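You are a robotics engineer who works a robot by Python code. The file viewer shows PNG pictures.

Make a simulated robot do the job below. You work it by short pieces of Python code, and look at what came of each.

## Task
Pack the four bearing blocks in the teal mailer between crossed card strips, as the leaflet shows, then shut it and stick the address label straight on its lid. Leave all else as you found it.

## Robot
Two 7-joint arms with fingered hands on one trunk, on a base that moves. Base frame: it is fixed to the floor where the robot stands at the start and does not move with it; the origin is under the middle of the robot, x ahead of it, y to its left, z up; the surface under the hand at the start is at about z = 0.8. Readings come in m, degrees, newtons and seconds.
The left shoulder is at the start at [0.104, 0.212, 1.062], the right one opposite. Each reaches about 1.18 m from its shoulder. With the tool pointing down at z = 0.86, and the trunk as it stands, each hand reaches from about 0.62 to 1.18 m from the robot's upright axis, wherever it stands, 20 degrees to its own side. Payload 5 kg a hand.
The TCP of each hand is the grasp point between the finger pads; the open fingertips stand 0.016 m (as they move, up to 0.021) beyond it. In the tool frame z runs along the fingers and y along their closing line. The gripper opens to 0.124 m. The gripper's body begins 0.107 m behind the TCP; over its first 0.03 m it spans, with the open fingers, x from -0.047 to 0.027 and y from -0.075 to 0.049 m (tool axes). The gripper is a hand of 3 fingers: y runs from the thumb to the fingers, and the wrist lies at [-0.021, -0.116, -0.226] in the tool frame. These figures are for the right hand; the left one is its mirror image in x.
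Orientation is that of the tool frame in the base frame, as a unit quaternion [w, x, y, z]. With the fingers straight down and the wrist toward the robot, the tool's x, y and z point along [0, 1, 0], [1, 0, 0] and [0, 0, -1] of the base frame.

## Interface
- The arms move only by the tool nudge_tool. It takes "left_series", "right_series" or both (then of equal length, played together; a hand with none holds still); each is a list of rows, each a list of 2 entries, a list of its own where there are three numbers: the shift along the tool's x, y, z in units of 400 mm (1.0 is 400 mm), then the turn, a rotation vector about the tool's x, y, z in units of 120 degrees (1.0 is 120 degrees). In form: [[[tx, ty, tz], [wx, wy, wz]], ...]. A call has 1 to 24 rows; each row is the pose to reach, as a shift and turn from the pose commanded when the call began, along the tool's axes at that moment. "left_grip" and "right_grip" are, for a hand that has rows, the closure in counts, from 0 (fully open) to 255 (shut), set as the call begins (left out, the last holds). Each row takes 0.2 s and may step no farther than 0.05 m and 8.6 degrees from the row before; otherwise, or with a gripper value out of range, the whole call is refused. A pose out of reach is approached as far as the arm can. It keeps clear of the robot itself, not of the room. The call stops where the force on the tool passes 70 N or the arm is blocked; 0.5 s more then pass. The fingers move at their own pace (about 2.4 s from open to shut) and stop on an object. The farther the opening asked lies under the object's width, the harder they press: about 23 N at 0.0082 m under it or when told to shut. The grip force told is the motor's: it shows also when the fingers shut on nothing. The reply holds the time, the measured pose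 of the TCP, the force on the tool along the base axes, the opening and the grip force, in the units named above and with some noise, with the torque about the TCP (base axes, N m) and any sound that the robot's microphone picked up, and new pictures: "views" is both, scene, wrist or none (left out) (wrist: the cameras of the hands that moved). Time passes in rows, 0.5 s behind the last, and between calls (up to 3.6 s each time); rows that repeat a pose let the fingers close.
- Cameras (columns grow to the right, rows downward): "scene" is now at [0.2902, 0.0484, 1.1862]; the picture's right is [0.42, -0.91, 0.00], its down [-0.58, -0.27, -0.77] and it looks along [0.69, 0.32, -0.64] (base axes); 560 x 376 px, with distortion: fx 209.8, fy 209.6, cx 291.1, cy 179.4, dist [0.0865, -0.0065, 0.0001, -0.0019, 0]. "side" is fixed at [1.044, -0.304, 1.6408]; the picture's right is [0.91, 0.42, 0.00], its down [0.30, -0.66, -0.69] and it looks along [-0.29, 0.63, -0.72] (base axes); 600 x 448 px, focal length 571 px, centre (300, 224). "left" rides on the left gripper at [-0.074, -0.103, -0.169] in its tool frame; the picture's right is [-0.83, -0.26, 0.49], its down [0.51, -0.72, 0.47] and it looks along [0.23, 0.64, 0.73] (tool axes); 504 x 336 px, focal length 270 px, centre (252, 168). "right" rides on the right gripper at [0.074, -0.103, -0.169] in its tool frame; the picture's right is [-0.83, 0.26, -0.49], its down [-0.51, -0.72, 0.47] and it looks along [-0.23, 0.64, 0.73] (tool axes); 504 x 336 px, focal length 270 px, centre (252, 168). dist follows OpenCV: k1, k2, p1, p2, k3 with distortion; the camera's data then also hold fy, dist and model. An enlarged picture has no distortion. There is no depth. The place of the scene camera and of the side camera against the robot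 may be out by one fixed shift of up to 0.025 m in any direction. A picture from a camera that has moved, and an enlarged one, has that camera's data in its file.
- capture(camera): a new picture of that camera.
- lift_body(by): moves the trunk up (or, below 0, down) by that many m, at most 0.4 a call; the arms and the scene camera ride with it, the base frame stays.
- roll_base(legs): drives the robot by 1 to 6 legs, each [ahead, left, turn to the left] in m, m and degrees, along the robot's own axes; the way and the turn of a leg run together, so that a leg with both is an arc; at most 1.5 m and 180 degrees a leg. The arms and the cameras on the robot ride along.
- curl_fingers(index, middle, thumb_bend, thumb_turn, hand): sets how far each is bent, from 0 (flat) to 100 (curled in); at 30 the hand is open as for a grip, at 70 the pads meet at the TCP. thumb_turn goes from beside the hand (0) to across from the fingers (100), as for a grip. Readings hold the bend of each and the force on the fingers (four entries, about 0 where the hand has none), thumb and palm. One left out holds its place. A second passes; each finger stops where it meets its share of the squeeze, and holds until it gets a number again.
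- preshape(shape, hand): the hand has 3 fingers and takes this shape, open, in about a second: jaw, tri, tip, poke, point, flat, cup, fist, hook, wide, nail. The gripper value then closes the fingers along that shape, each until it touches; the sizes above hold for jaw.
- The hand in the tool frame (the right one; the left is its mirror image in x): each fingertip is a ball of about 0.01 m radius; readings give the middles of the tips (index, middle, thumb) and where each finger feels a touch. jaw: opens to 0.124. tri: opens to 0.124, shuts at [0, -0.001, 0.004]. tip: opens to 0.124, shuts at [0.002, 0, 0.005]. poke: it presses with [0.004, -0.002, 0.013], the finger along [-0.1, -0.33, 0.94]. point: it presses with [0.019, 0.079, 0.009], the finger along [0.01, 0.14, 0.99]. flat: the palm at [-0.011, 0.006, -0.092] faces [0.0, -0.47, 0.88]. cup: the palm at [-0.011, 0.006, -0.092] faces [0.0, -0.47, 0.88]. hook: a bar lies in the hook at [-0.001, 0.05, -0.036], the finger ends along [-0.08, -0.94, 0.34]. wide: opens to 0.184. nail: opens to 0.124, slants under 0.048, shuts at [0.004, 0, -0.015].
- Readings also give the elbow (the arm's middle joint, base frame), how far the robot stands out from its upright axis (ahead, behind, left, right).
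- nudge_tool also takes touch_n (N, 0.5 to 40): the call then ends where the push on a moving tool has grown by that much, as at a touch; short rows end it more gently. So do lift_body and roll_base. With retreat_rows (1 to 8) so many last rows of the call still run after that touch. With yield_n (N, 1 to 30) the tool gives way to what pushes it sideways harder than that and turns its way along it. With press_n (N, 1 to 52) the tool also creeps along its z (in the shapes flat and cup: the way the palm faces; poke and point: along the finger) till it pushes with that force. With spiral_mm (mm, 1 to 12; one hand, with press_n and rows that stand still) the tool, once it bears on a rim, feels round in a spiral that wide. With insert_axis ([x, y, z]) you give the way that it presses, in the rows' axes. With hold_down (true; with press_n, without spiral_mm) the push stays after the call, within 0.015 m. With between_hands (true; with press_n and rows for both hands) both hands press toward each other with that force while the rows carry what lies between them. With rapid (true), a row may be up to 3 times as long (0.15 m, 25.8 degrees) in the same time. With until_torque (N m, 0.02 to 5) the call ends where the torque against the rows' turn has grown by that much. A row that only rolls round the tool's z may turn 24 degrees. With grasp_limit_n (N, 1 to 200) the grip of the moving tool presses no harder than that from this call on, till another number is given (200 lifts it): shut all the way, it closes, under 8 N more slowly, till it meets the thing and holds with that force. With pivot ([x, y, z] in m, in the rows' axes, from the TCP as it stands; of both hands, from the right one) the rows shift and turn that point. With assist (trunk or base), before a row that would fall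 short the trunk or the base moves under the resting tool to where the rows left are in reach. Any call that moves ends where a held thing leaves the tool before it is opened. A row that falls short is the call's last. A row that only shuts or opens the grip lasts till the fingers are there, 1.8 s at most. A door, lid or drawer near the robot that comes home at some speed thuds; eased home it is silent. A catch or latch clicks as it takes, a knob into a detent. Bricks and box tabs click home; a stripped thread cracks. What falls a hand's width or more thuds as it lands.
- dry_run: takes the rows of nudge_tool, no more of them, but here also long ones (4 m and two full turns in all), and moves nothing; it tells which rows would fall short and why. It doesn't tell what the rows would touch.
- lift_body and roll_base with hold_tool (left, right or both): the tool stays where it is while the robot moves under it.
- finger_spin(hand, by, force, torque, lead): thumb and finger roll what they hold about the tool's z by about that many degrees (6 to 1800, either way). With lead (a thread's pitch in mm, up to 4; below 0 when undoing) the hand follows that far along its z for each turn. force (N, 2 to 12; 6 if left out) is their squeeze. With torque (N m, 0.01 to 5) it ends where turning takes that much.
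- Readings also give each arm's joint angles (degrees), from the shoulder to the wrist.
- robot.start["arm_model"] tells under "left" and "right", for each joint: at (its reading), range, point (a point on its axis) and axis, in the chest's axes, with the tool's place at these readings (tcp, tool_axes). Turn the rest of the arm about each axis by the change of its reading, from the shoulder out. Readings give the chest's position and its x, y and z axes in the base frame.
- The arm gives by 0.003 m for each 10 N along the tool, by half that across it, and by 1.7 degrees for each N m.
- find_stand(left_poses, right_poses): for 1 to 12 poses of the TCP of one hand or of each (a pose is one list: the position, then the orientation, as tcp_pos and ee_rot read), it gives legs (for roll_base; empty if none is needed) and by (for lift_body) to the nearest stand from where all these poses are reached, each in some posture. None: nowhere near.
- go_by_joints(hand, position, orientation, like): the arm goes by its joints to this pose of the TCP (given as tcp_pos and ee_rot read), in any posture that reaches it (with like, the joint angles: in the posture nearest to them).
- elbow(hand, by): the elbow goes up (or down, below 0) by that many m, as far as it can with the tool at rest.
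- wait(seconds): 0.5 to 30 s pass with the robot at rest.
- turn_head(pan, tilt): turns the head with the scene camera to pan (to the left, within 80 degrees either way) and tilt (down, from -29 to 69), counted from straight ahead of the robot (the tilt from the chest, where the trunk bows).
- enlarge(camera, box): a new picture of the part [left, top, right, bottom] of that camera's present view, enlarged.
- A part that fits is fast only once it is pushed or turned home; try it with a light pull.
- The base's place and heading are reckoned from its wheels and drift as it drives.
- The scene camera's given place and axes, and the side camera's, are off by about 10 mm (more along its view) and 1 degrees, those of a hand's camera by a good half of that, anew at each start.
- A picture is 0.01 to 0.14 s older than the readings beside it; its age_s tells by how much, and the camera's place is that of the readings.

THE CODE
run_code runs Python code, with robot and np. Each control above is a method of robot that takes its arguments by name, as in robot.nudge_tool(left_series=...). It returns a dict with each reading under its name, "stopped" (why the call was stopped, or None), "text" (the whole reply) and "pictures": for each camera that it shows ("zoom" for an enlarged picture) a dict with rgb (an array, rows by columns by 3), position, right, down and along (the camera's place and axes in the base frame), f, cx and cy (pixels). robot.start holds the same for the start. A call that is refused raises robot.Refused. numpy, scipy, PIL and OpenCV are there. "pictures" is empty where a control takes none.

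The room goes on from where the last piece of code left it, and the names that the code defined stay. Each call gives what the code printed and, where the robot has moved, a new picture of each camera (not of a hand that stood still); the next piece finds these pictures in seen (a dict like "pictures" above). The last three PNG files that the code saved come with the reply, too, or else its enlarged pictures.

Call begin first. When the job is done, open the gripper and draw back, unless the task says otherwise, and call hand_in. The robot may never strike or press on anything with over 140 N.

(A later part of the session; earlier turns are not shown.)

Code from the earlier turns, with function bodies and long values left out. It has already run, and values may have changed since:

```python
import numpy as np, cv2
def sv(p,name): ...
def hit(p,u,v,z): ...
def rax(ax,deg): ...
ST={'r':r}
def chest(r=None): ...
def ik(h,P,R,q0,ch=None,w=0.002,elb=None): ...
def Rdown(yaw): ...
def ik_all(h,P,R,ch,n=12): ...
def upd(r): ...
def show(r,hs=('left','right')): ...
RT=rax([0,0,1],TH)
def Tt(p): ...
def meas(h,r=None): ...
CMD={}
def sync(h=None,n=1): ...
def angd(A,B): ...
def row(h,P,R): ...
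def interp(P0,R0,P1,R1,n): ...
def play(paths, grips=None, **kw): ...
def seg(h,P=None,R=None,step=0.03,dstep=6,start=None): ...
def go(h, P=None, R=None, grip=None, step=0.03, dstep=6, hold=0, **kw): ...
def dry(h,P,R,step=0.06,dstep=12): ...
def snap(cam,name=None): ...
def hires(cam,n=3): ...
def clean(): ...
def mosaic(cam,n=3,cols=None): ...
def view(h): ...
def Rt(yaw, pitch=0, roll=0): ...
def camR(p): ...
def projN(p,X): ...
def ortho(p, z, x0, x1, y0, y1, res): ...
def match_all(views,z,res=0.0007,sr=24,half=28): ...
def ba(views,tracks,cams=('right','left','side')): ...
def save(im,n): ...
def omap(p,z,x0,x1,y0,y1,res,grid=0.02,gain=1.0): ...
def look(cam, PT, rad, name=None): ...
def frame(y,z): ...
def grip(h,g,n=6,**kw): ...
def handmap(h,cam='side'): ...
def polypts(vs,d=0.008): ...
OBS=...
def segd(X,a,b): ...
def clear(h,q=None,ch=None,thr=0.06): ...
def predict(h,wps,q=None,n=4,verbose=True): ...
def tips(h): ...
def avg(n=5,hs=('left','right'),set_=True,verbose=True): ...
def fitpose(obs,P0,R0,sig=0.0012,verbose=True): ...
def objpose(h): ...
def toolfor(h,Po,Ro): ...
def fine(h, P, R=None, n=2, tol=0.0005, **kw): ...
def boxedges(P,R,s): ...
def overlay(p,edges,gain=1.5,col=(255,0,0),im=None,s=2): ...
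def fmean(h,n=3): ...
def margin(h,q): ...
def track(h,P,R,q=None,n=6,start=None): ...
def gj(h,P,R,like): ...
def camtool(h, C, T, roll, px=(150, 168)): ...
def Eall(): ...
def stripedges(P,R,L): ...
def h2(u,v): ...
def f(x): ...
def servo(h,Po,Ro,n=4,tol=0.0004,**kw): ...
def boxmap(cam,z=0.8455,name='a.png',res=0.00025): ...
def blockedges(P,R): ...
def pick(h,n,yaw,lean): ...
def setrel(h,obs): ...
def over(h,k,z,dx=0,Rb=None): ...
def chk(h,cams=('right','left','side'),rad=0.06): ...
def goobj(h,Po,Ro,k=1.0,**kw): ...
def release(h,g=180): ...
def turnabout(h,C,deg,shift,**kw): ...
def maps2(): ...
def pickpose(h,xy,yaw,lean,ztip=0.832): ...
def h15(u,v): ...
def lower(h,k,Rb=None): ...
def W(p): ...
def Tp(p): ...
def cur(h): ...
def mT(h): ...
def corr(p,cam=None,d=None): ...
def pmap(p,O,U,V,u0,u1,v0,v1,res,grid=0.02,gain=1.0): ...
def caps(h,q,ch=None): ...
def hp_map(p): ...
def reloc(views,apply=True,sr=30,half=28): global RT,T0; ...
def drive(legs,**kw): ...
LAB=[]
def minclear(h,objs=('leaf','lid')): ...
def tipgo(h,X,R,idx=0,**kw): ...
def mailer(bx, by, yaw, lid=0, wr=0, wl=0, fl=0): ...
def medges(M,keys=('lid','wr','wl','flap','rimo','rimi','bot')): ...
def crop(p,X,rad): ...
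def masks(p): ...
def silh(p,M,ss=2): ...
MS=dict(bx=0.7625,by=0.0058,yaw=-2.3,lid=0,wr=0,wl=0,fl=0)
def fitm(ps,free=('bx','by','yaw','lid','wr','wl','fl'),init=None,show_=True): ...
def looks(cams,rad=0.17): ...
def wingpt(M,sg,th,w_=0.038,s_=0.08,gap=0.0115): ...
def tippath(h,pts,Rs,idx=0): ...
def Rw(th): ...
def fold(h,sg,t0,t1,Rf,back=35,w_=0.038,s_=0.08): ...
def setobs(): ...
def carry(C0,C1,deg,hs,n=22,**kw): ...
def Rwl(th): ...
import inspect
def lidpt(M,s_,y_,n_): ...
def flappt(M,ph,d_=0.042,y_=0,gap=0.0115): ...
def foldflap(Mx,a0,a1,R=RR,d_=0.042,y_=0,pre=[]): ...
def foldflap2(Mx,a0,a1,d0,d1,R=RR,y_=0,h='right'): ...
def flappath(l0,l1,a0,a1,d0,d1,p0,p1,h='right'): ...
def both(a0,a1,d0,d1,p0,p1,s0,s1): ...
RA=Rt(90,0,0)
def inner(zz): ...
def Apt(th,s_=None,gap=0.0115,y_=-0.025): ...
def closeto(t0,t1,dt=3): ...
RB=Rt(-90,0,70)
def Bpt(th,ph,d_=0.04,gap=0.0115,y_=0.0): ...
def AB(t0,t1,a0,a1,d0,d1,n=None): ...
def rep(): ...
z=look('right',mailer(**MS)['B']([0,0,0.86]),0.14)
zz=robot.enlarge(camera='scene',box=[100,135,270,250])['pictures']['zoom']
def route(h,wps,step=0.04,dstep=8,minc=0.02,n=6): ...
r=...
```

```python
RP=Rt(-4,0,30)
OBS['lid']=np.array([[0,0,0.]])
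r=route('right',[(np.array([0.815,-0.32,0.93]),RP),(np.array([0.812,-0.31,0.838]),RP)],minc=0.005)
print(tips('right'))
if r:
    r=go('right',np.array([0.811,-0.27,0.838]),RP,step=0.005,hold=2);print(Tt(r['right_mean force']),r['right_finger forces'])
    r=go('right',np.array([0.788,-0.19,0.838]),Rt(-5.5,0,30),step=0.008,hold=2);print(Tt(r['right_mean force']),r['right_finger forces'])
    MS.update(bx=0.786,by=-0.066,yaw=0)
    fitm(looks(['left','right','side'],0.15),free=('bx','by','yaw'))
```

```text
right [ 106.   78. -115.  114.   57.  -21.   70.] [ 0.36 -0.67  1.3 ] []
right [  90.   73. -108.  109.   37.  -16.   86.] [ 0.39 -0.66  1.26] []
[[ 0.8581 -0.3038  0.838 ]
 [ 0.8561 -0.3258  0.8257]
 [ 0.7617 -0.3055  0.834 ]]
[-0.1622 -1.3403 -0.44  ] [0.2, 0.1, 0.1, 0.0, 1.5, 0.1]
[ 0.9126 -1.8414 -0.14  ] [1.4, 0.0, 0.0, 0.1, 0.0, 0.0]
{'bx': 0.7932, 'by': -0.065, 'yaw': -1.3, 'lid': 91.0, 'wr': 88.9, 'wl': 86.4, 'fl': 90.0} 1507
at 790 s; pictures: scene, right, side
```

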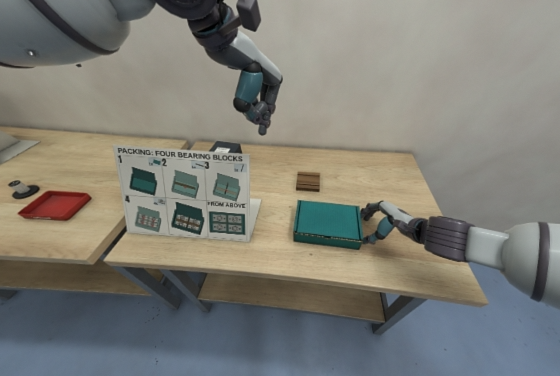

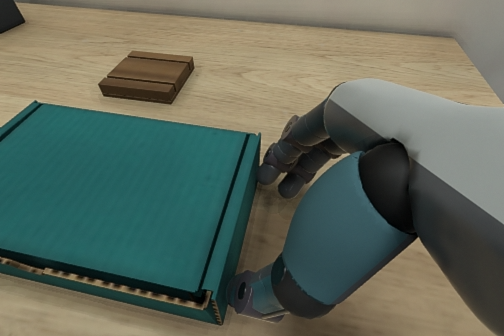

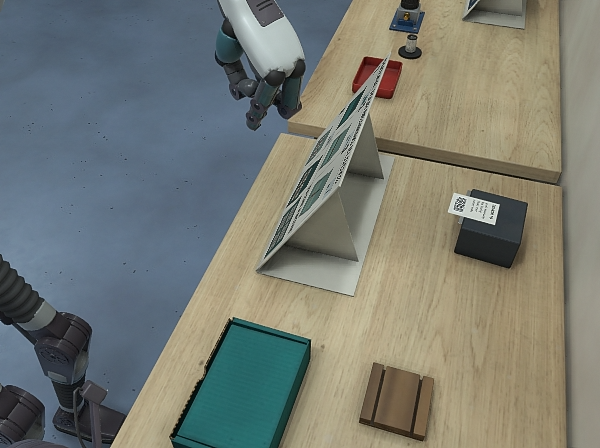

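```python
r=go('right',np.array([0.765,-0.119,0.838]),Rt(-4.5,0,30),step=0.008,hold=2);print(Tt(r['right_mean force']),r['right_finger forces'])
P,R=cur('right');r=go('right',P+[0,-0.02,0.003],R,step=0.01);r=go('right',P+[0.01,-0.04,0.12],Rt(0,0,10),hold=1)
MS.update(bx=0.773,by=0.006,yaw=0)
fitm(looks(['left','right','side'],0.15),free=('bx','by','yaw'));setobs()
print(LAB);print({k:(v.min(0),v.max(0)) for k,v in OBS.items()})
z=look('side',np.array([1.08,0.41,0.876]),0.09);save(overlay(z,[],gain=1.0,s=2),'b.png')
```

```text
[ 0.4101 -1.9079  0.15  ] [1.7, 0.0, 0.1, 0.1, 0.0, 0.0]
{'bx': 0.7734, 'by': 0.0076, 'yaw': -0.4, 'lid': 91.0, 'wr': 88.9, 'wl': 86.4, 'fl': 90.0} 2149
[array([1.1281, 0.3803, 0.8766]), array([1.133 , 0.4401, 0.8767]), array([1.0434, 0.4488, 0.8748]), array([1.0389, 0.3889, 0.8752])]
{'lid': (array([ 0.7061, -0.1029,  0.8073]), array([0.8408, 0.118 , 0.8655])), 'leaf': (array([0.712, 0.189, 0.805]), array([0.863, 0.604, 1.069])), 'disp': (array([1.06 , 0.348, 0.84 ]), array([1.18 , 0.465, 0.875])), 'table': (array([ 0.62, -0.5 ,  0.8 ]), array([1.26, 1.18, 0.8 ])), 'wall': (array([ 1.285, -0.6  ,  0.8  ]), array([1.285, 0.88 , 1.48 ]))}
at 795 s; pictures: scene, right, side, b.png
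```

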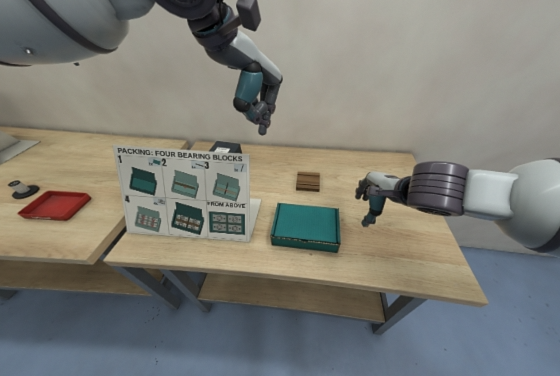

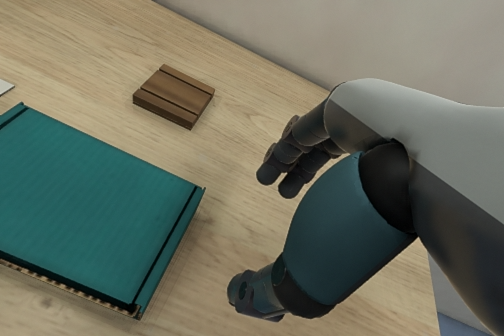

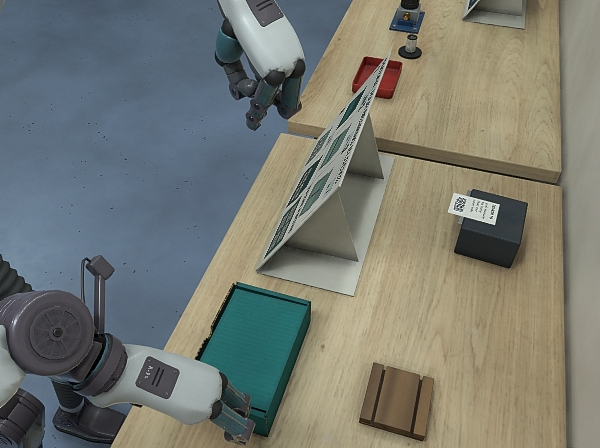

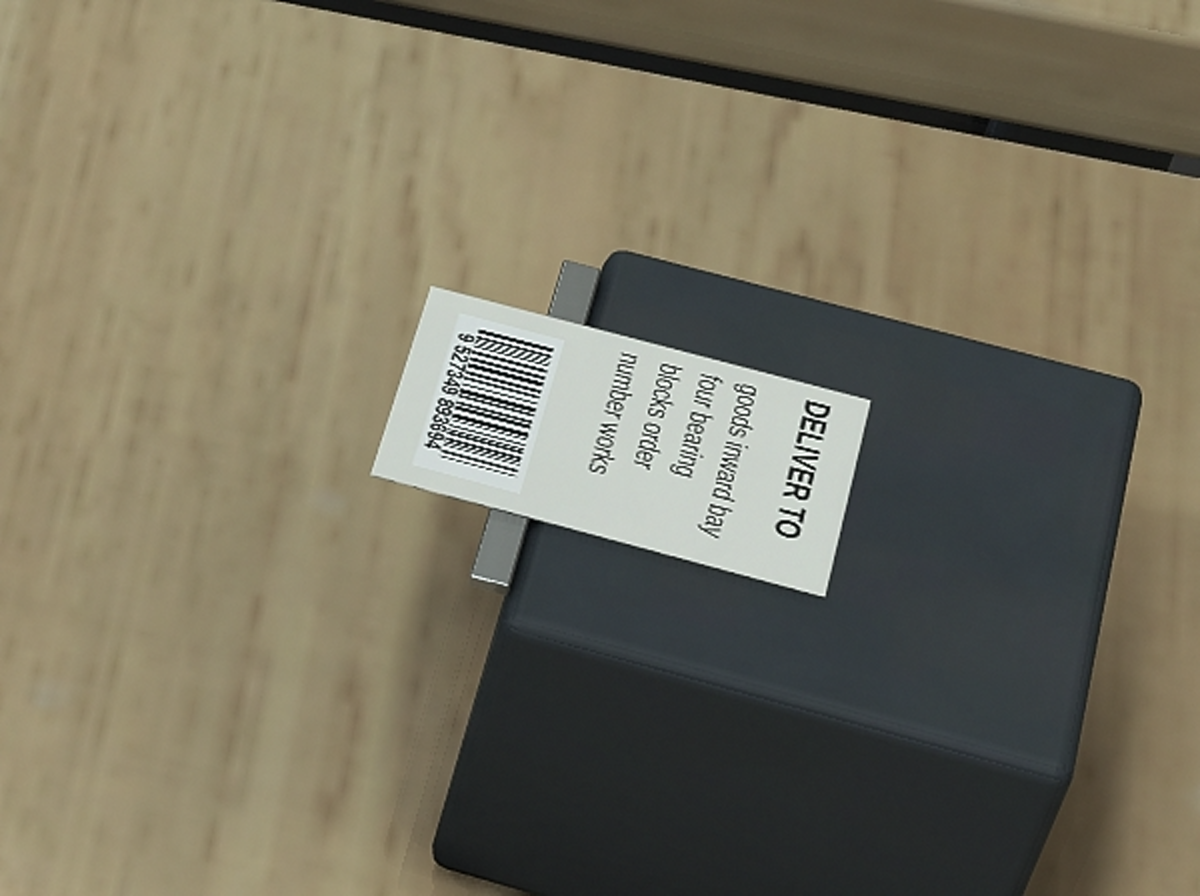

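```python
r=grip('left',0,n=3);r=upd(robot.preshape(shape='tip',hand='left'));print(r['left_bend'],r['left_fingertips'])
for g in (190,215,255):
    r=grip('left',g,n=6,grasp_limit_n=8);print(g,r['left_bend'],r['left_fingertips'],r['left_grip_width'],r['left_grasp_force'],r['left_finger forces'],r.get('left_touch'))
r=grip('left',190,n=4)
b=robot.capture(camera='side')['pictures']['side'];b['cam']='side';b=corr(b)
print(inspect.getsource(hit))
for uv in ((354,296),(395,156),(359,261),(384,179),(256,271)): print(uv,Tp(hit(b,uv,0.805)).round(3))
```

```text
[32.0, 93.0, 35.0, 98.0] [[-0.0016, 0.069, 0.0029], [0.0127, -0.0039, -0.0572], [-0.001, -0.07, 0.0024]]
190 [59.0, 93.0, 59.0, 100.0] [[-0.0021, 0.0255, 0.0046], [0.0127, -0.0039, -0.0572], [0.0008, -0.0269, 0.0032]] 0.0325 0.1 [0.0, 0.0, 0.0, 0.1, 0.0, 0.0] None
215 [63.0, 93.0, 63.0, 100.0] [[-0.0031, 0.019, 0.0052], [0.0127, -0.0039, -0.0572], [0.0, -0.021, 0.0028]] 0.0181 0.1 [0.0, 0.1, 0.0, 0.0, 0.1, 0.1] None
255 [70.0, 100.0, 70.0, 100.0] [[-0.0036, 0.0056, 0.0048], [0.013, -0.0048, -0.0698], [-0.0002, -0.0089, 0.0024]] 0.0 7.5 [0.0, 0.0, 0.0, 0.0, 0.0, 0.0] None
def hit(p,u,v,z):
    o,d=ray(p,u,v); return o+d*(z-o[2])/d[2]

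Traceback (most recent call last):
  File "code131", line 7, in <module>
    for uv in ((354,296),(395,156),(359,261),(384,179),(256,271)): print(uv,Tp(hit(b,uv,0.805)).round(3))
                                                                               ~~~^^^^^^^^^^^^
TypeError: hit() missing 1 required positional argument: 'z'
at 806 s; pictures: scene, left, side
```

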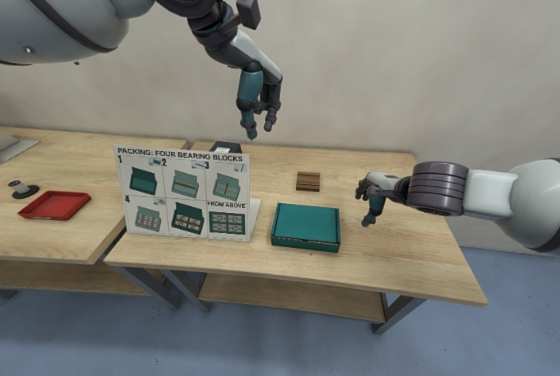

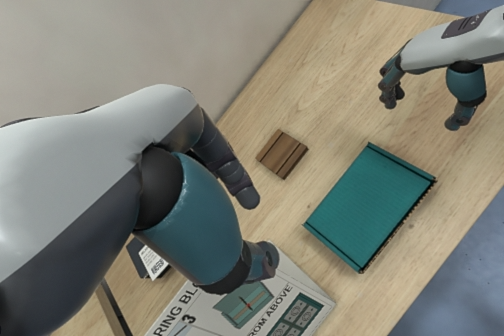

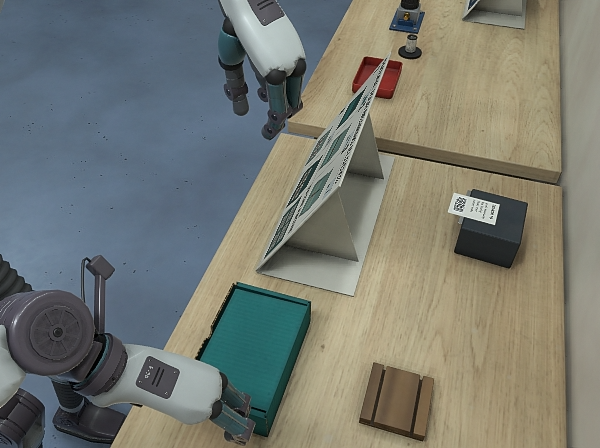

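```python
G={}
for uv in ((354,296),(395,156),(359,261),(384,179),(256,271)): G[uv]=Tp(hit(b,*uv,0.805));print(uv,G[uv].round(3))
gs=[]
for k in ((359,261),(384,179)):
    f=G[k];top=np.array([0.85,f[1],1.045]);bot=np.array([0.72,f[1],0.81])
    gs+= [f+(top-f)*u for u in np.linspace(0,1,20)]
OBS['gus']=np.array(gs+[np.array([x,y,0.805]) for x in np.arange(0.72,0.94,0.02) for y in np.arange(0.19,0.6,0.02)])
def Rlab(tau,psi=-5.5,roll=0):
    t=np.radians(tau);Rz=rax([0,0,1],psi)
    return frame(Rz@[-np.sin(t),0,-np.cos(t)],Rz@[np.cos(t),0,-np.sin(t)])@rax([0,0,1],roll)
Lm=(LAB[2]+LAB[3])/2;Ld=(LAB[0]+LAB[1])/2-Lm;Ld/=np.linalg.norm(Ld);print(Lm,Ld,np.degrees(np.arctan2(Ld[1],Ld[0])))
for tau in (30,35,40,45,50):
    R=Rlab(tau);P=Lm+Ld*0.015-R@np.array([-0.002,0,0.004])
    for q0 in ([110,30,-80,80,90,-30,-100],[110,30,-80,80,150,-30,-150],[110,30,-80,80,-60,30,60]):
        q,e,a,pts=ik('left',W(P),RT@R,np.array(q0,float));print(tau,q.round(0),round(e,3),round(a,1),Tp(pts[3]).round(2),Tp(pts[5]).round(2),clear('left',q)[:4])
```

```text
(354, 296) [0.903 0.193 0.805]
(395, 156) [0.901 0.615 0.805]
(359, 261) [0.893 0.277 0.805]
(384, 179) [0.893 0.528 0.805]
(256, 271) [0.711 0.195 0.805]
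[1.0411 0.4188 0.875 ] [ 0.9952 -0.0965  0.0187] -5.536553989587531
30 [ 101.   52. -107.   80.   77.  -46. -150.] 0.0 0.0 [0.54 0.57 1.27] [0.91 0.41 1.09] [(-0.014, 'fore2', 'leaf'), (0.01, 'wrist', 'leaf'), (0.022, 'fore', 'leaf'), (0.042, 'palm', 'leaf')]
30 [ 109.   49. -120.   79.   83.  -40. -149.] 0.0 0.0 [0.56 0.56 1.3 ] [0.91 0.41 1.09] [(-0.011, 'fore2', 'leaf'), (0.01, 'wrist', 'leaf'), (0.03, 'fore', 'leaf'), (0.042, 'palm', 'leaf')]
30 [ 104.   51. -113.   79. -101.   43.   31.] 0.0 0.0 [0.55 0.57 1.28] [0.91 0.41 1.09] [(-0.012, 'fore2', 'leaf'), (0.01, 'wrist', 'leaf'), (0.026, 'fore', 'leaf'), (0.042, 'palm', 'leaf')]
35 [ 101.   50. -105.   76.   82.  -52. -154.] 0.0 0.0 [0.55 0.56 1.27] [0.93 0.41 1.1 ] [(0.002, 'fore2', 'leaf'), (0.019, 'fore', 'leaf'), (0.031, 'wrist', 'leaf'), (0.048, 'fore', 'gus')]
35 [ 112.   47. -124.   76.   92.  -43. -154.] 0.0 0.0 [0.57 0.54 1.32] [0.93 0.41 1.1 ] [(0.01, 'fore2', 'leaf'), (0.031, 'wrist', 'leaf'), (0.033, 'fore', 'leaf'), (0.053, 'palm', 'leaf')]
35 [ 105.   49. -113.   76.  -95.   48.   26.] 0.0 0.0 [0.56 0.55 1.29] [0.93 0.41 1.1 ] [(0.006, 'fore2', 'leaf'), (0.025, 'fore', 'leaf'), (0.031, 'wrist', 'leaf'), (0.053, 'palm', 'leaf')]
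40 [ 100.   48. -104.   73.   85.  -58. -158.] 0.0 0.0 [0.56 0.55 1.26] [0.95 0.4  1.11] [(0.017, 'fore', 'leaf'), (0.017, 'fore2', 'leaf'), (0.052, 'fore', 'gus'), (0.052, 'wrist', 'leaf')]
40 [ 111.   45. -123.   73.   96.  -49. -158.] 0.0 0.0 [0.58 0.53 1.32] [0.95 0.4  1.11] [(0.027, 'fore2', 'leaf'), (0.033, 'fore', 'leaf'), (0.052, 'wrist', 'leaf')]
40 [ 106.   47. -113.   73.  -90.   54.   22.] 0.0 0.0 [0.57 0.54 1.29] [0.95 0.4  1.11] [(0.022, 'fore2', 'leaf'), (0.024, 'fore', 'leaf'), (0.052, 'wrist', 'leaf')]
45 [ 100.   46. -102.   69.   89.  -63. -161.] 0.0 0.0 [0.58 0.53 1.26] [0.97 0.4  1.12] [(0.016, 'fore', 'leaf'), (0.03, 'fore2', 'leaf'), (0.057, 'fore', 'gus')]
45 [ 111.   42. -123.   69.  102.  -54. -162.] 0.0 0.0 [0.6  0.52 1.32] [0.97 0.4  1.12] [(0.037, 'fore', 'leaf'), (0.043, 'fore2', 'leaf')]
45 [ 105.   45. -112.   69.  -86.   59.   19.] 0.0 0.0 [0.58 0.53 1.29] [0.97 0.4  1.12] [(0.026, 'fore', 'leaf'), (0.036, 'fore2', 'leaf')]
50 [ 100.   43. -101.   64.   91.  -69. -164.] 0.0 0.0 [0.59 0.52 1.26] [1.   0.4  1.13] [(0.018, 'fore', 'leaf'), (0.041, 'fore2', 'leaf')]
50 [ 110.   40. -122.   64.  105.  -60. -166.] 0.0 0.0 [0.61 0.5  1.31] [1.   0.4  1.13] [(0.039, 'fore', 'leaf'), (0.056, 'fore2', 'leaf')]
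50 [ 105.   42. -111.   64.  -82.   65.   15.] 0.0 0.0 [0.6  0.51 1.29] [1.   0.4  1.13] [(0.028, 'fore', 'leaf'), (0.048, 'fore2', 'leaf')]
at 806 s; pictures: none, as the robot has not moved
```

```python
cp,cR=chest()
def chs(dx,dy,dz=0): return (cp+RT@np.array([dx,dy,dz]),cR)
for dx,dy,dz in ((0.12,0,0.04),(0.16,0.05,0.04),(0.16,0.15,0.04),(0.16,-0.05,0.04)):
  for tau in (35,42):
    R=Rlab(tau);P=Lm+Ld*0.015-R@np.array([-0.002,0,0.004]);ch=chs(dx,dy,dz)
    for q0 in ([100,50,-100,90,80,-40,-150],):
        q,e,a,pts=ik('left',W(P),RT@R,np.array(q0,float),ch);print((dx,dy,dz),tau,q.round(0),round(e,3),round(a,1),Tp(pts[3]).round(2),Tp(pts[5]).round(2),clear('left',q,ch)[:3])
  q,e,a,pts=ik('right',W([0.98,0.22,0.92]),RT@frame([0,0,-1],[0.3,1,0]),np.array([100,50,-100,90,80,-40,0.]),ch);print('  right',q.round(0),round(e,3),round(a,1),Tp(pts[3]).round(2),clear('right',q,ch)[:3])
print('place')
for dx,dy,dz in ((0,0,0),(-0.1,0,0),(-0.1,-0.1,0),(-0.15,-0.15,0),(0,-0.1,0)):
    R=Rlab(25,0);P=np.array([0.745,0.007,0.888]);ch=chs(dx,dy,dz)
    q,e,a,pts=ik('left',W(P),RT@R,np.array([90,50,-100,110,60,-40,-130],float),ch);print((dx,dy,dz),q.round(0),round(e,3),round(a,1),Tp(pts[3]).round(2),Tp(pts[5]).round(2),clear('left',q,ch)[:3])
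```

```text
(0.12, 0, 0.04) 35 [  97.   61. -107.   95.   69.  -49. -141.] 0.0 0.0 [0.6  0.62 1.3 ] [0.93 0.41 1.1 ] [(0.008, 'fore2', 'leaf'), (0.02, 'fore', 'leaf'), (0.031, 'wrist', 'leaf')]
(0.12, 0, 0.04) 42 [ 100.   58. -108.   92.   77.  -55. -147.] 0.0 0.0 [0.62 0.6  1.31] [0.96 0.4  1.11] [(0.026, 'fore', 'leaf'), (0.033, 'fore2', 'leaf'), (0.056, 'fore', 'gus')]
  right [ 57.  21. -61.  95.  60. -46. 159.] 0.0 0.0 [ 0.64 -0.35  1.01] []
(0.16, 0.05, 0.04) 35 [  96.   61. -107.  104.   62.  -52. -132.] 0.0 0.0 [0.63 0.67 1.3 ] [0.93 0.41 1.1 ] [(0.01, 'fore2', 'leaf'), (0.014, 'fore', 'leaf'), (0.031, 'wrist', 'leaf')]
(0.16, 0.05, 0.04) 42 [  99.   59. -109.  101.   72.  -57. -137.] 0.0 0.0 [0.65 0.66 1.31] [0.96 0.4  1.11] [(0.024, 'fore', 'leaf'), (0.036, 'fore2', 'leaf'), (0.052, 'fore', 'gus')]
  right [ 52.  28. -59. 103.  59. -46. 160.] 0.0 0.0 [ 0.65 -0.36  1.01] []
(0.16, 0.15, 0.04) 35 [  95.   53. -106.  106.   57.  -57. -120.] 0.0 0.0 [0.69 0.73 1.28] [0.93 0.41 1.1 ] [(0.005, 'fore', 'leaf'), (0.012, 'fore2', 'leaf'), (0.029, 'fore', 'gus')]
(0.16, 0.15, 0.04) 42 [  99.   51. -108.  103.   68.  -60. -126.] 0.0 0.0 [0.7  0.71 1.3 ] [0.96 0.4  1.11] [(0.022, 'fore', 'leaf'), (0.04, 'fore2', 'leaf'), (0.049, 'fore', 'gus')]
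  right [ 63.  43. -73. 107.  73. -33. 157.] 0.0 0.0 [ 0.66 -0.36  1.1 ] []
(0.16, -0.05, 0.04) 35 [  97.   68. -107.   99.   69.  -48. -145.] 0.0 0.0 [0.59 0.59 1.31] [0.93 0.41 1.1 ] [(0.008, 'fore2', 'leaf'), (0.024, 'fore', 'leaf'), (0.031, 'wrist', 'leaf')]
(0.16, -0.05, 0.04) 42 [  99.   65. -108.   95.   77.  -54. -150.] 0.0 0.0 [0.61 0.58 1.31] [0.96 0.4  1.11] [(0.028, 'fore', 'leaf'), (0.033, 'fore2', 'leaf')]
  right [ 48.  13. -53.  97.  49. -53. 159.] 0.0 0.0 [ 0.64 -0.34  0.96] [(0.051, 'fore', 'lid')]
place
(0, 0, 0) [  85.   30. -100.  125.   34.  -89.  -81.] 0.0 0.0 [0.62 0.42 1.14] [ 0.59 -0.01  1.09] [(0.052, 'palm', 'lid')]
(-0.1, 0, 0) [ 90.  29. -99. 113.  39. -80. -88.] 0.0 0.0 [0.53 0.42 1.18] [ 0.59 -0.01  1.09] [(0.052, 'palm', 'lid')]
(-0.1, -0.1, 0) [ 89.  41. -99. 118.  38. -75. -93.] 0.0 0.0 [0.48 0.4  1.19] [ 0.59 -0.01  1.09] [(0.052, 'palm', 'lid')]
(-0.15, -0.15, 0) [  91.   45.  -99.  112.   42.  -69. -100.] 0.0 0.0 [0.42 0.38 1.21] [ 0.59 -0.01  1.09] [(0.052, 'palm', 'lid')]
(0, -0.1, 0) [ 85.  44. -99. 130.  32. -83. -87.] 0.0 0.0 [0.56 0.42 1.17] [ 0.59 -0.01  1.09] [(0.052, 'palm', 'lid')]
at 806 s; pictures: none, as the robot has not moved
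```

```python
for dx,dy,dz in ((0,0,0.04),(0.12,0,0.04),(0.16,0.05,0.04),(0.16,0.12,0.04)):
  for tau in (33,40):
    R=Rlab(tau);P=Lm+Ld*0.015-R@np.array([-0.002,0,0.004]);ch=chs(dx,dy,dz)
    for eb in (1.40,1.48):
        q=np.array([110,50,-120,90,80,-40,-150.])
        for it in range(3): q,e,a,pts=ik('left',W(P),RT@R,q,ch,elb=eb)
        print((dx,dy,dz),tau,q.round(0),round(e,3),round(a,1),Tp(pts[3]).round(2),clear('left',q,ch)[:3])
```

```text
(0, 0, 0.04) 33 [ 117.   40. -143.   75.  102.  -29. -153.] 0.0 0.0 [0.6  0.5  1.39] [(0.008, 'fore2', 'leaf'), (0.023, 'wrist', 'leaf'), (0.048, 'palm', 'leaf')]
(0, 0, 0.04) 33 [ 118.   38. -146.   75.  105.  -27. -154.] 0.0 0.0 [0.61 0.5  1.4 ] [(0.009, 'fore2', 'leaf'), (0.023, 'wrist', 'leaf'), (0.048, 'palm', 'leaf')]
(0, 0, 0.04) 40 [ 116.   38. -141.   70.  111.  -37. -162.] 0.0 0.0 [0.61 0.49 1.38] [(0.036, 'fore2', 'leaf'), (0.052, 'wrist', 'leaf'), (0.055, 'fore', 'leaf')]
(0, 0, 0.04) 40 [ 118.   36. -146.   70.  117.  -35. -164.] 0.0 0.0 [0.62 0.48 1.4 ] [(0.037, 'fore2', 'leaf'), (0.052, 'wrist', 'leaf'), (0.06, 'fore', 'leaf')]
(0.12, 0, 0.04) 33 [ 120.   53. -141.   96.   73.  -32. -131.] 0.0 0.0 [0.65 0.58 1.39] [(0.01, 'fore2', 'leaf'), (0.023, 'wrist', 'leaf'), (0.047, 'fore', 'leaf')]
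(0.12, 0, 0.04) 33 [ 122.   51. -146.   96.   74.  -29. -129.] 0.0 0.0 [0.66 0.57 1.41] [(0.01, 'fore2', 'leaf'), (0.023, 'wrist', 'leaf'), (0.048, 'palm', 'leaf')]
(0.12, 0, 0.04) 40 [ 120.   51. -139.   93.   86.  -39. -142.] 0.0 0.0 [0.66 0.57 1.4 ] [(0.038, 'fore2', 'leaf'), (0.052, 'wrist', 'leaf'), (0.055, 'fore', 'leaf')]
(0.12, 0, 0.04) 40 [ 123.   48. -146.   93.   90.  -34. -142.] 0.0 0.0 [0.67 0.56 1.42] [(0.04, 'fore2', 'leaf'), (0.052, 'wrist', 'leaf')]
(0.16, 0.05, 0.04) 33 [ 120.   53. -141.  105.   62.  -36. -118.] 0.0 0.0 [0.69 0.63 1.39] [(0.011, 'fore2', 'leaf'), (0.023, 'wrist', 'leaf'), (0.044, 'fore', 'leaf')]
(0.16, 0.05, 0.04) 33 [ 123.   50. -146.  105.   62.  -33. -115.] 0.0 0.0 [0.7  0.62 1.41] [(0.012, 'fore2', 'leaf'), (0.023, 'wrist', 'leaf'), (0.048, 'palm', 'leaf')]
(0.16, 0.05, 0.04) 40 [ 120.   52. -139.  102.   76.  -41. -129.] 0.0 0.0 [0.7  0.63 1.4 ] [(0.041, 'fore2', 'leaf'), (0.052, 'wrist', 'leaf'), (0.055, 'fore', 'leaf')]
(0.16, 0.05, 0.04) 40 [ 124.   48. -146.  102.   79.  -36. -128.] 0.0 0.0 [0.71 0.61 1.42] [(0.042, 'fore2', 'leaf'), (0.052, 'wrist', 'leaf')]
(0.16, 0.12, 0.04) 33 [ 119.   47. -139.  107.   58.  -39. -108.] 0.0 0.0 [0.73 0.67 1.39] [(0.012, 'fore2', 'leaf'), (0.023, 'wrist', 'leaf'), (0.044, 'fore', 'leaf')]
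(0.16, 0.12, 0.04) 33 [ 123.   43. -146.  107.   58.  -34. -103.] 0.0 0.0 [0.74 0.65 1.42] [(0.012, 'fore2', 'leaf'), (0.023, 'wrist', 'leaf'), (0.048, 'palm', 'leaf')]
(0.16, 0.12, 0.04) 40 [ 119.   46. -137.  104.   73.  -42. -120.] 0.0 0.0 [0.73 0.66 1.4 ] [(0.042, 'fore2', 'leaf'), (0.052, 'wrist', 'leaf'), (0.056, 'fore', 'leaf')]
(0.16, 0.12, 0.04) 40 [ 124.   41. -146.  104.   76.  -36. -117.] 0.0 0.0 [0.75 0.63 1.43] [(0.043, 'fore2', 'leaf'), (0.052, 'wrist', 'leaf')]
at 806 s; pictures: none, as the robot has not moved
```

```python
r=route('right',[(np.array([0.76,-0.15,1.12]),Rt(25,10,0))])
r=upd(robot.lift_body(by=0.04));sync();print(r['stopped'],r['trunk travel left (down, up)'])
r=drive([[0.12,0,0]])
reloc([corr(mosaic('left',2,[1])),corr(mosaic('right',2,[0]))]);clean()
print(mT('left')[0],mT('right')[0],clear('left'),clear('right'));show(ST['r'])
```

```text
right [118.  59. -96. 127.  76. -70.  46.] [ 0.5  -0.6   1.36] []
None [-0.547, 0.016]
None [0.2912, 0.042, 7.7] [0.2953 0.0048 0.    ]
reloc n 679 shift mm [-1.2  1.6] deg -0.1 med 0.1793649208595704
[0.8809 0.1195 1.2591] [ 0.8799 -0.1503  1.1603] [] []
stopped: None t 812.0
left pos [0.8562, 0.2317, 1.2591] F [0.3, 0.8, 0.2] T [0.02, -0.02, 0.0] w 0.0318 gf 0.0 ff [0.1, 0.1, 0.0, 0.0, 0.1, 0.0] q [90.0, 46.0, -58.0, 120.0, 76.0, -95.0, 42.0] elb [0.5853, 0.6223, 1.3187]
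right pos [0.8891, -0.0361, 1.1603] F [-0.1, 0.4, -0.1] T [0.0, -0.01, 0.0] w 0.0744 gf 0.1 ff [0.1, 0.0, 0.0, 0.1, 0.1, 0.1] q [82.0, 54.0, -63.0, 123.0, 70.0, -85.0, 40.0] elb [0.6792, -0.4946, 1.2837]
at 812 s; pictures: scene, right, left, side, 1074_zoom.png, 1075_zoom.png, 1076_zoom.png
```

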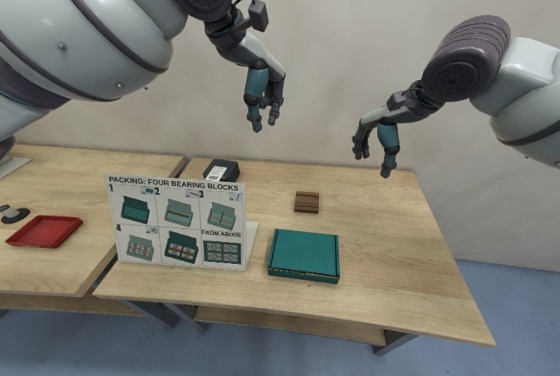

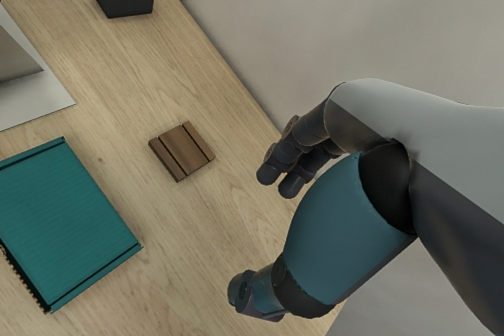

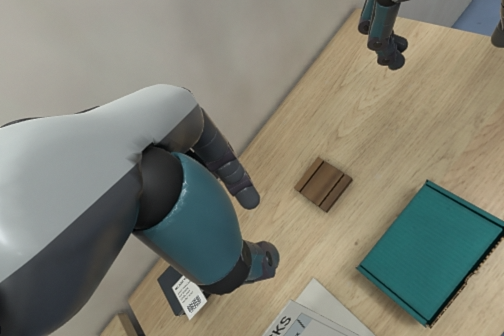

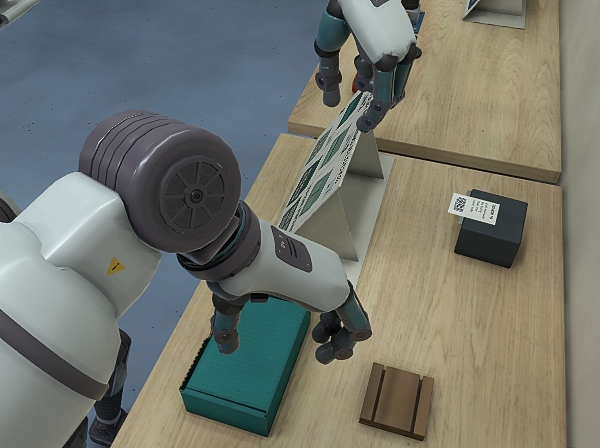

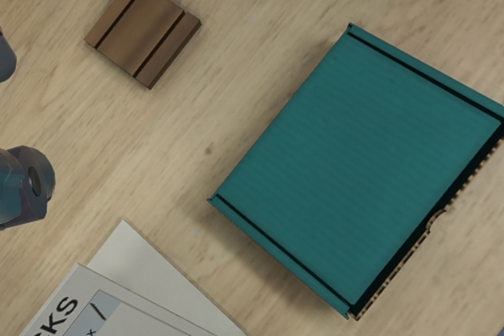

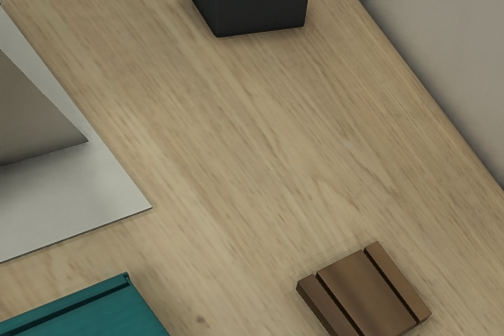

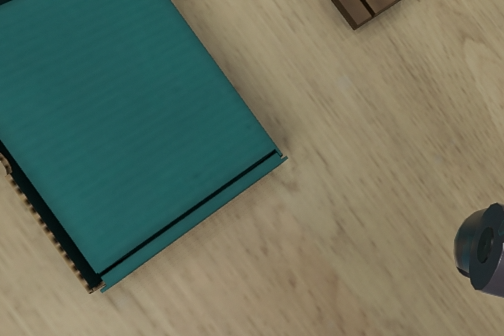

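```python
print(angd(Rlab(42),Rt(-185.5,48,0)))
r=upd(robot.elbow(hand='left',by=0.09));sync('left');print(Tp(r['left_elbow']),r['left_joint angles'])
wps=[(np.array([0.96,0.25,1.22]),Rt(-85,20,0)),(np.array([1.03,0.35,1.18]),Rt(-140,35,0)),(np.array([1.06,0.415,1.10]),Rlab(42))]
q=predict('left',wps+[(np.array([1.056,0.417,0.98]),Rlab(42)),(np.array([1.054,0.417,0.878]),Rlab(42))],n=6)
r=route('left',wps)
```

```text
7.984368188698083e-15
[0.6382 0.562  1.4053] [106.3, 50.8, -79.0, 119.4, 82.1, -82.1, 44.2]
[0.96 0.25 1.22] err 0.000 0.0 [100.  50. -77.  95. 102. -90. -39.] elb [0.64 0.56 1.37] []
[1.03 0.35 1.18] err 0.000 0.0 [ 101.   49.  -82.   88.   92.  -98. -102.] elb [0.65 0.56 1.37] []
[1.06  0.415 1.1  ] err 0.000 0.0 [  94.   60.  -84.   94.   82.  -80. -152.] elb [0.58 0.61 1.34] []
[1.056 0.417 0.98 ] err 0.000 0.0 [  86.   59.  -88.   91.   77.  -70. -152.] elb [0.58 0.61 1.3 ] []
[1.054 0.417 0.878] err 0.000 0.0 [  80.   56.  -90.   86.   74.  -62. -152.] elb [0.59 0.59 1.26] [(0.01, 'fore', 'leaf'), (0.022, 'fore2', 'leaf'), (0.042, 'fore', 'gus')]
left [101.  50. -78.  95. 103. -89. -40.] [0.65 0.56 1.38] []
left [ 101.   49.  -82.   88.   92.  -98. -101.] [0.65 0.55 1.37] []
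left [  94.   60.  -84.   94.   81.  -81. -152.] [0.58 0.61 1.33] []
at 819 s; pictures: scene, left, side
```

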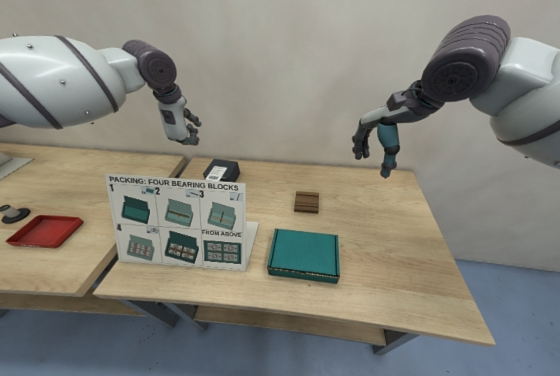

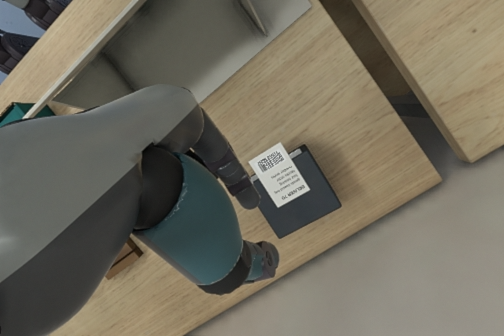

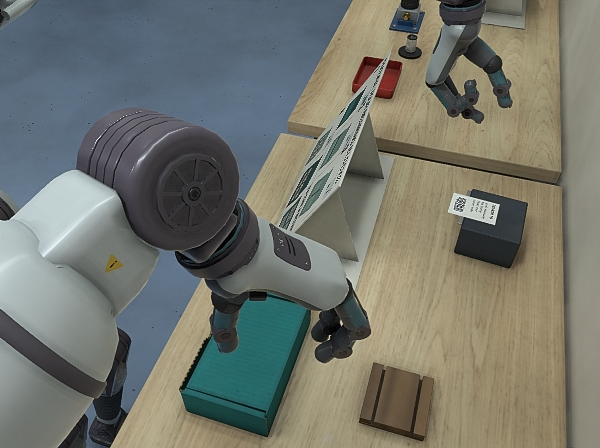

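```python
r=upd(robot.elbow(hand='left',by=0.10));sync('left');print(Tp(r['left_elbow']),r['left_joint angles'])
r=route('left',[(np.array([1.045,0.418,0.98]),Rlab(42))])
r=grip('right',0,n=3);r=upd(robot.preshape(shape='poke',hand='right'));print(r['right_bend'],r['right_fingertips'])
wps=[(np.array([1.0,-0.05,1.08]),Rt(60,-10,0)),(np.array([1.09,0.19,0.92]),Rt(90,-40,0))]
q=predict('right',wps,n=6)
r=route('right',wps)
```

```text
[0.5863 0.6053 1.4376] [118.7, 57.6, -118.6, 93.9, 93.3, -66.6, -151.2]
left [ 110.   57. -121.   93.   88.  -57. -149.] [0.6 0.6 1.4] [(0.051, 'palm', 'leaf')]
[68.0, 92.0, 100.0, 94.0] [[0.0042, 0.0063, 0.0053], [-0.013, -0.0041, -0.0542], [0.0144, -0.0003, -0.0455]]
[ 1.   -0.05  1.08] err 0.000 0.0 [ 72.  44. -62. 102.  79. -55.  -9.] elb [ 0.65 -0.51  1.21] []
[1.09 0.19 0.92] err 0.000 0.0 [ 63.   4. -45.  42. 115. -64. -90.] elb [ 0.71 -0.21  1.09] []
right [ 72.  44. -62. 103.  78. -55.  -9.] [ 0.65 -0.52  1.2 ] []
right [ 63.   4. -47.  42. 116. -63. -90.] [ 0.71 -0.22  1.09] []
at 831 s; pictures: scene, right, left, side
```

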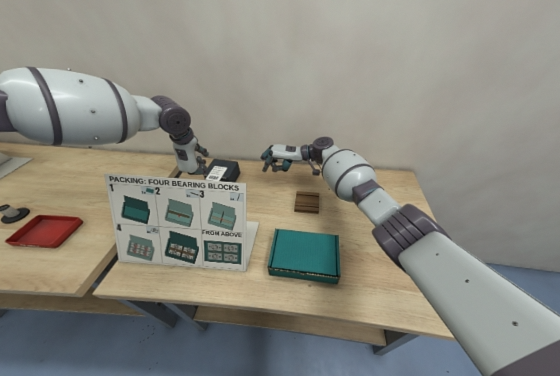

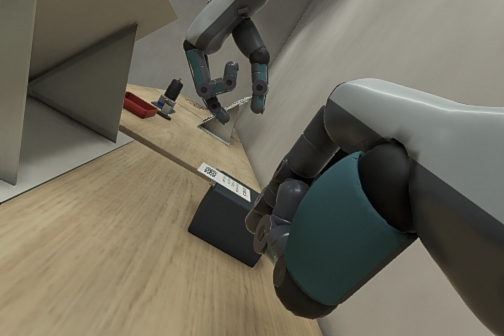

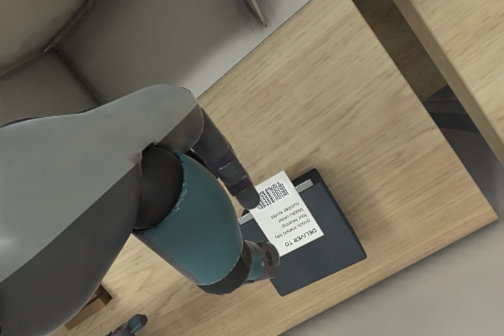

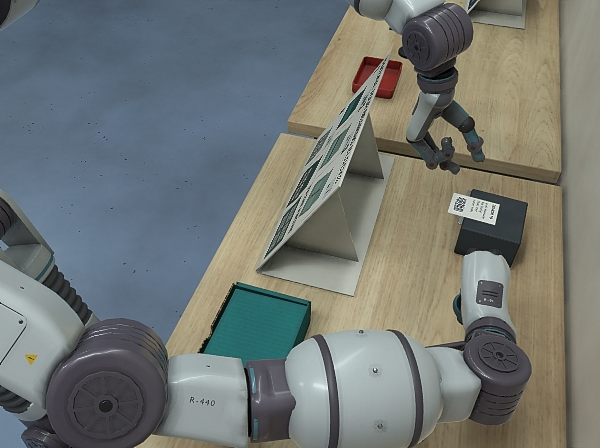

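```python
ed=[(LAB[i],LAB[(i+1)%4]) for i in range(4)]
zs=[look(k,np.array([1.075,0.415,0.876]),0.06) for k in('left','right','side')]
save(overlay(zs[0],ed,gain=1.0,s=1.8),'a.png');save(overlay(zs[1],ed,gain=1.3,s=1.8),'b.png');save(overlay(zs[2],ed,gain=1.0,s=1.5),'c.png')
```

```text
at 831 s; pictures: a.png, b.png, c.png
```

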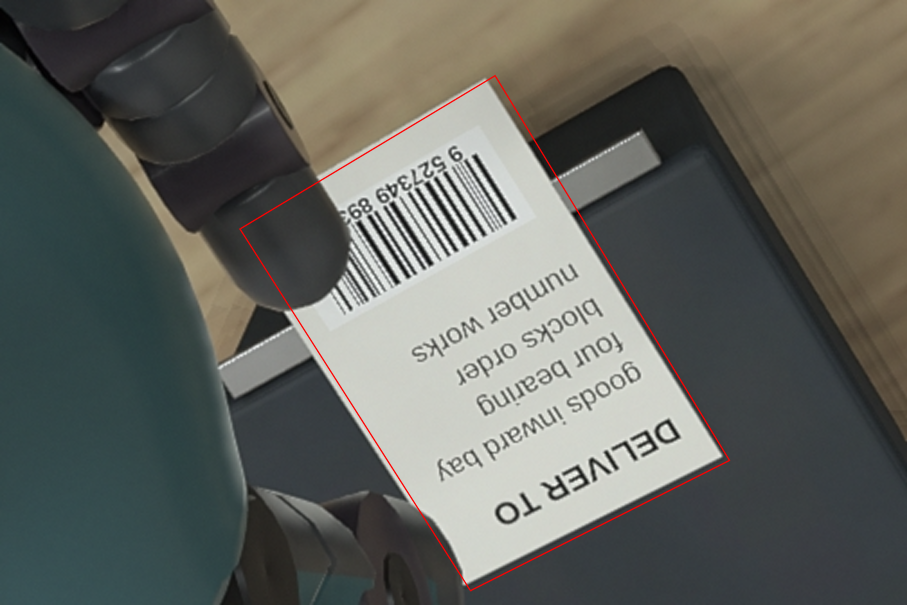

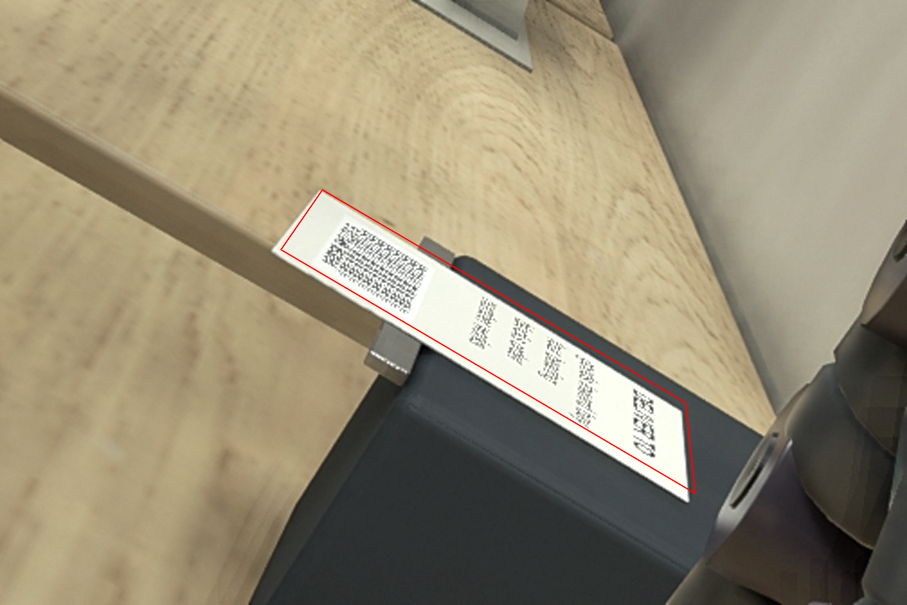

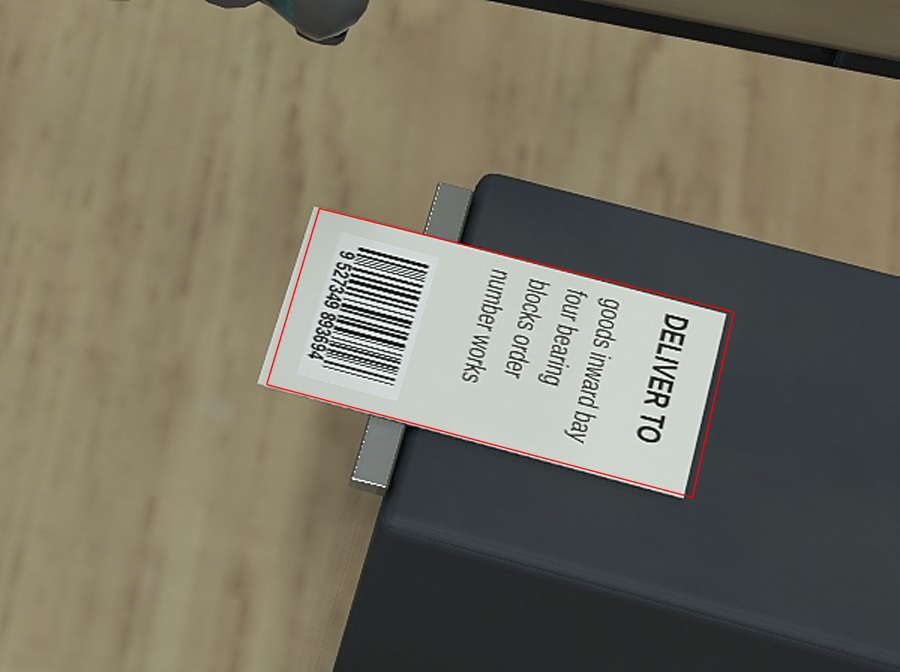

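```python
LAB=[p+np.array([-0.0013,-0.0007,0]) for p in LAB];Lm=(LAB[2]+LAB[3])/2;Lm[2]=0.8752;Ld[2]=0;Ld/=np.linalg.norm(Ld)
RK=Rlab(42);PK=Lm+Ld*0.014+[0,0,0.003]-RK@np.array([-0.002,0,0]);print(PK)
r=grip('left',160,n=4);print(r['left_fingertips'])
q=predict('left',[(PK-Ld*0.012+[0,0,0.04],RK),(PK-Ld*0.012,RK),(PK,RK)])
r=go('left',PK-Ld*0.012+[0,0,0.04],RK,step=0.02,hold=1);print(clear('left'),Tp(r['left_elbow']),tips('left'))
def sideview(c,name='a.png',rad=0.07,cam='right',yv=None):
    z=look(cam,c,rad);y0=c[1] if yv is None else yv
    im=pmap(z,(0,y0,0),(1,0,0),(0,0,1),c[0]-0.09,c[0]+0.09,c[2]+0.07,c[2]-0.05,0.0002,0.01,1.4)
    if name:save(im,name)
    return z,im
z,im=sideview(np.array([1.06,0.417,0.89]))
```

```text
[1.0536 0.4148 0.8782]
[[-0.0012, 0.0327, 0.0054], [0.0134, -0.004, -0.0558], [0.0003, -0.034, 0.0042]]
[1.042 0.416 0.918] err 0.000 0.0 [ 106.   55. -124.   91.   86.  -51. -147.] elb [0.61 0.59 1.37] [(0.054, 'palm', 'leaf'), (0.057, 'wrist', 'leaf')]
[1.042 0.416 0.878] err 0.000 0.0 [ 103.   54. -124.   89.   85.  -48. -147.] elb [0.62 0.59 1.35] [(0.034, 'fore2', 'leaf'), (0.043, 'fore', 'leaf'), (0.049, 'wrist', 'leaf'), (0.058, 'palm', 'leaf')]
[1.054 0.415 0.878] err 0.000 0.0 [ 102.   52. -124.   87.   86.  -48. -148.] elb [0.63 0.58 1.35] [(0.036, 'fore2', 'leaf'), (0.042, 'fore', 'leaf'), (0.052, 'wrist', 'leaf')]
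[(0.056, 'palm', 'leaf'), (0.057, 'wrist', 'leaf')] [0.6116 0.5887 1.3708] [[1.0216 0.4172 0.8914]
 [0.9998 0.4046 0.9598]
 [1.0653 0.4115 0.9415]]
at 833 s; pictures: scene, left, side, a.png
```

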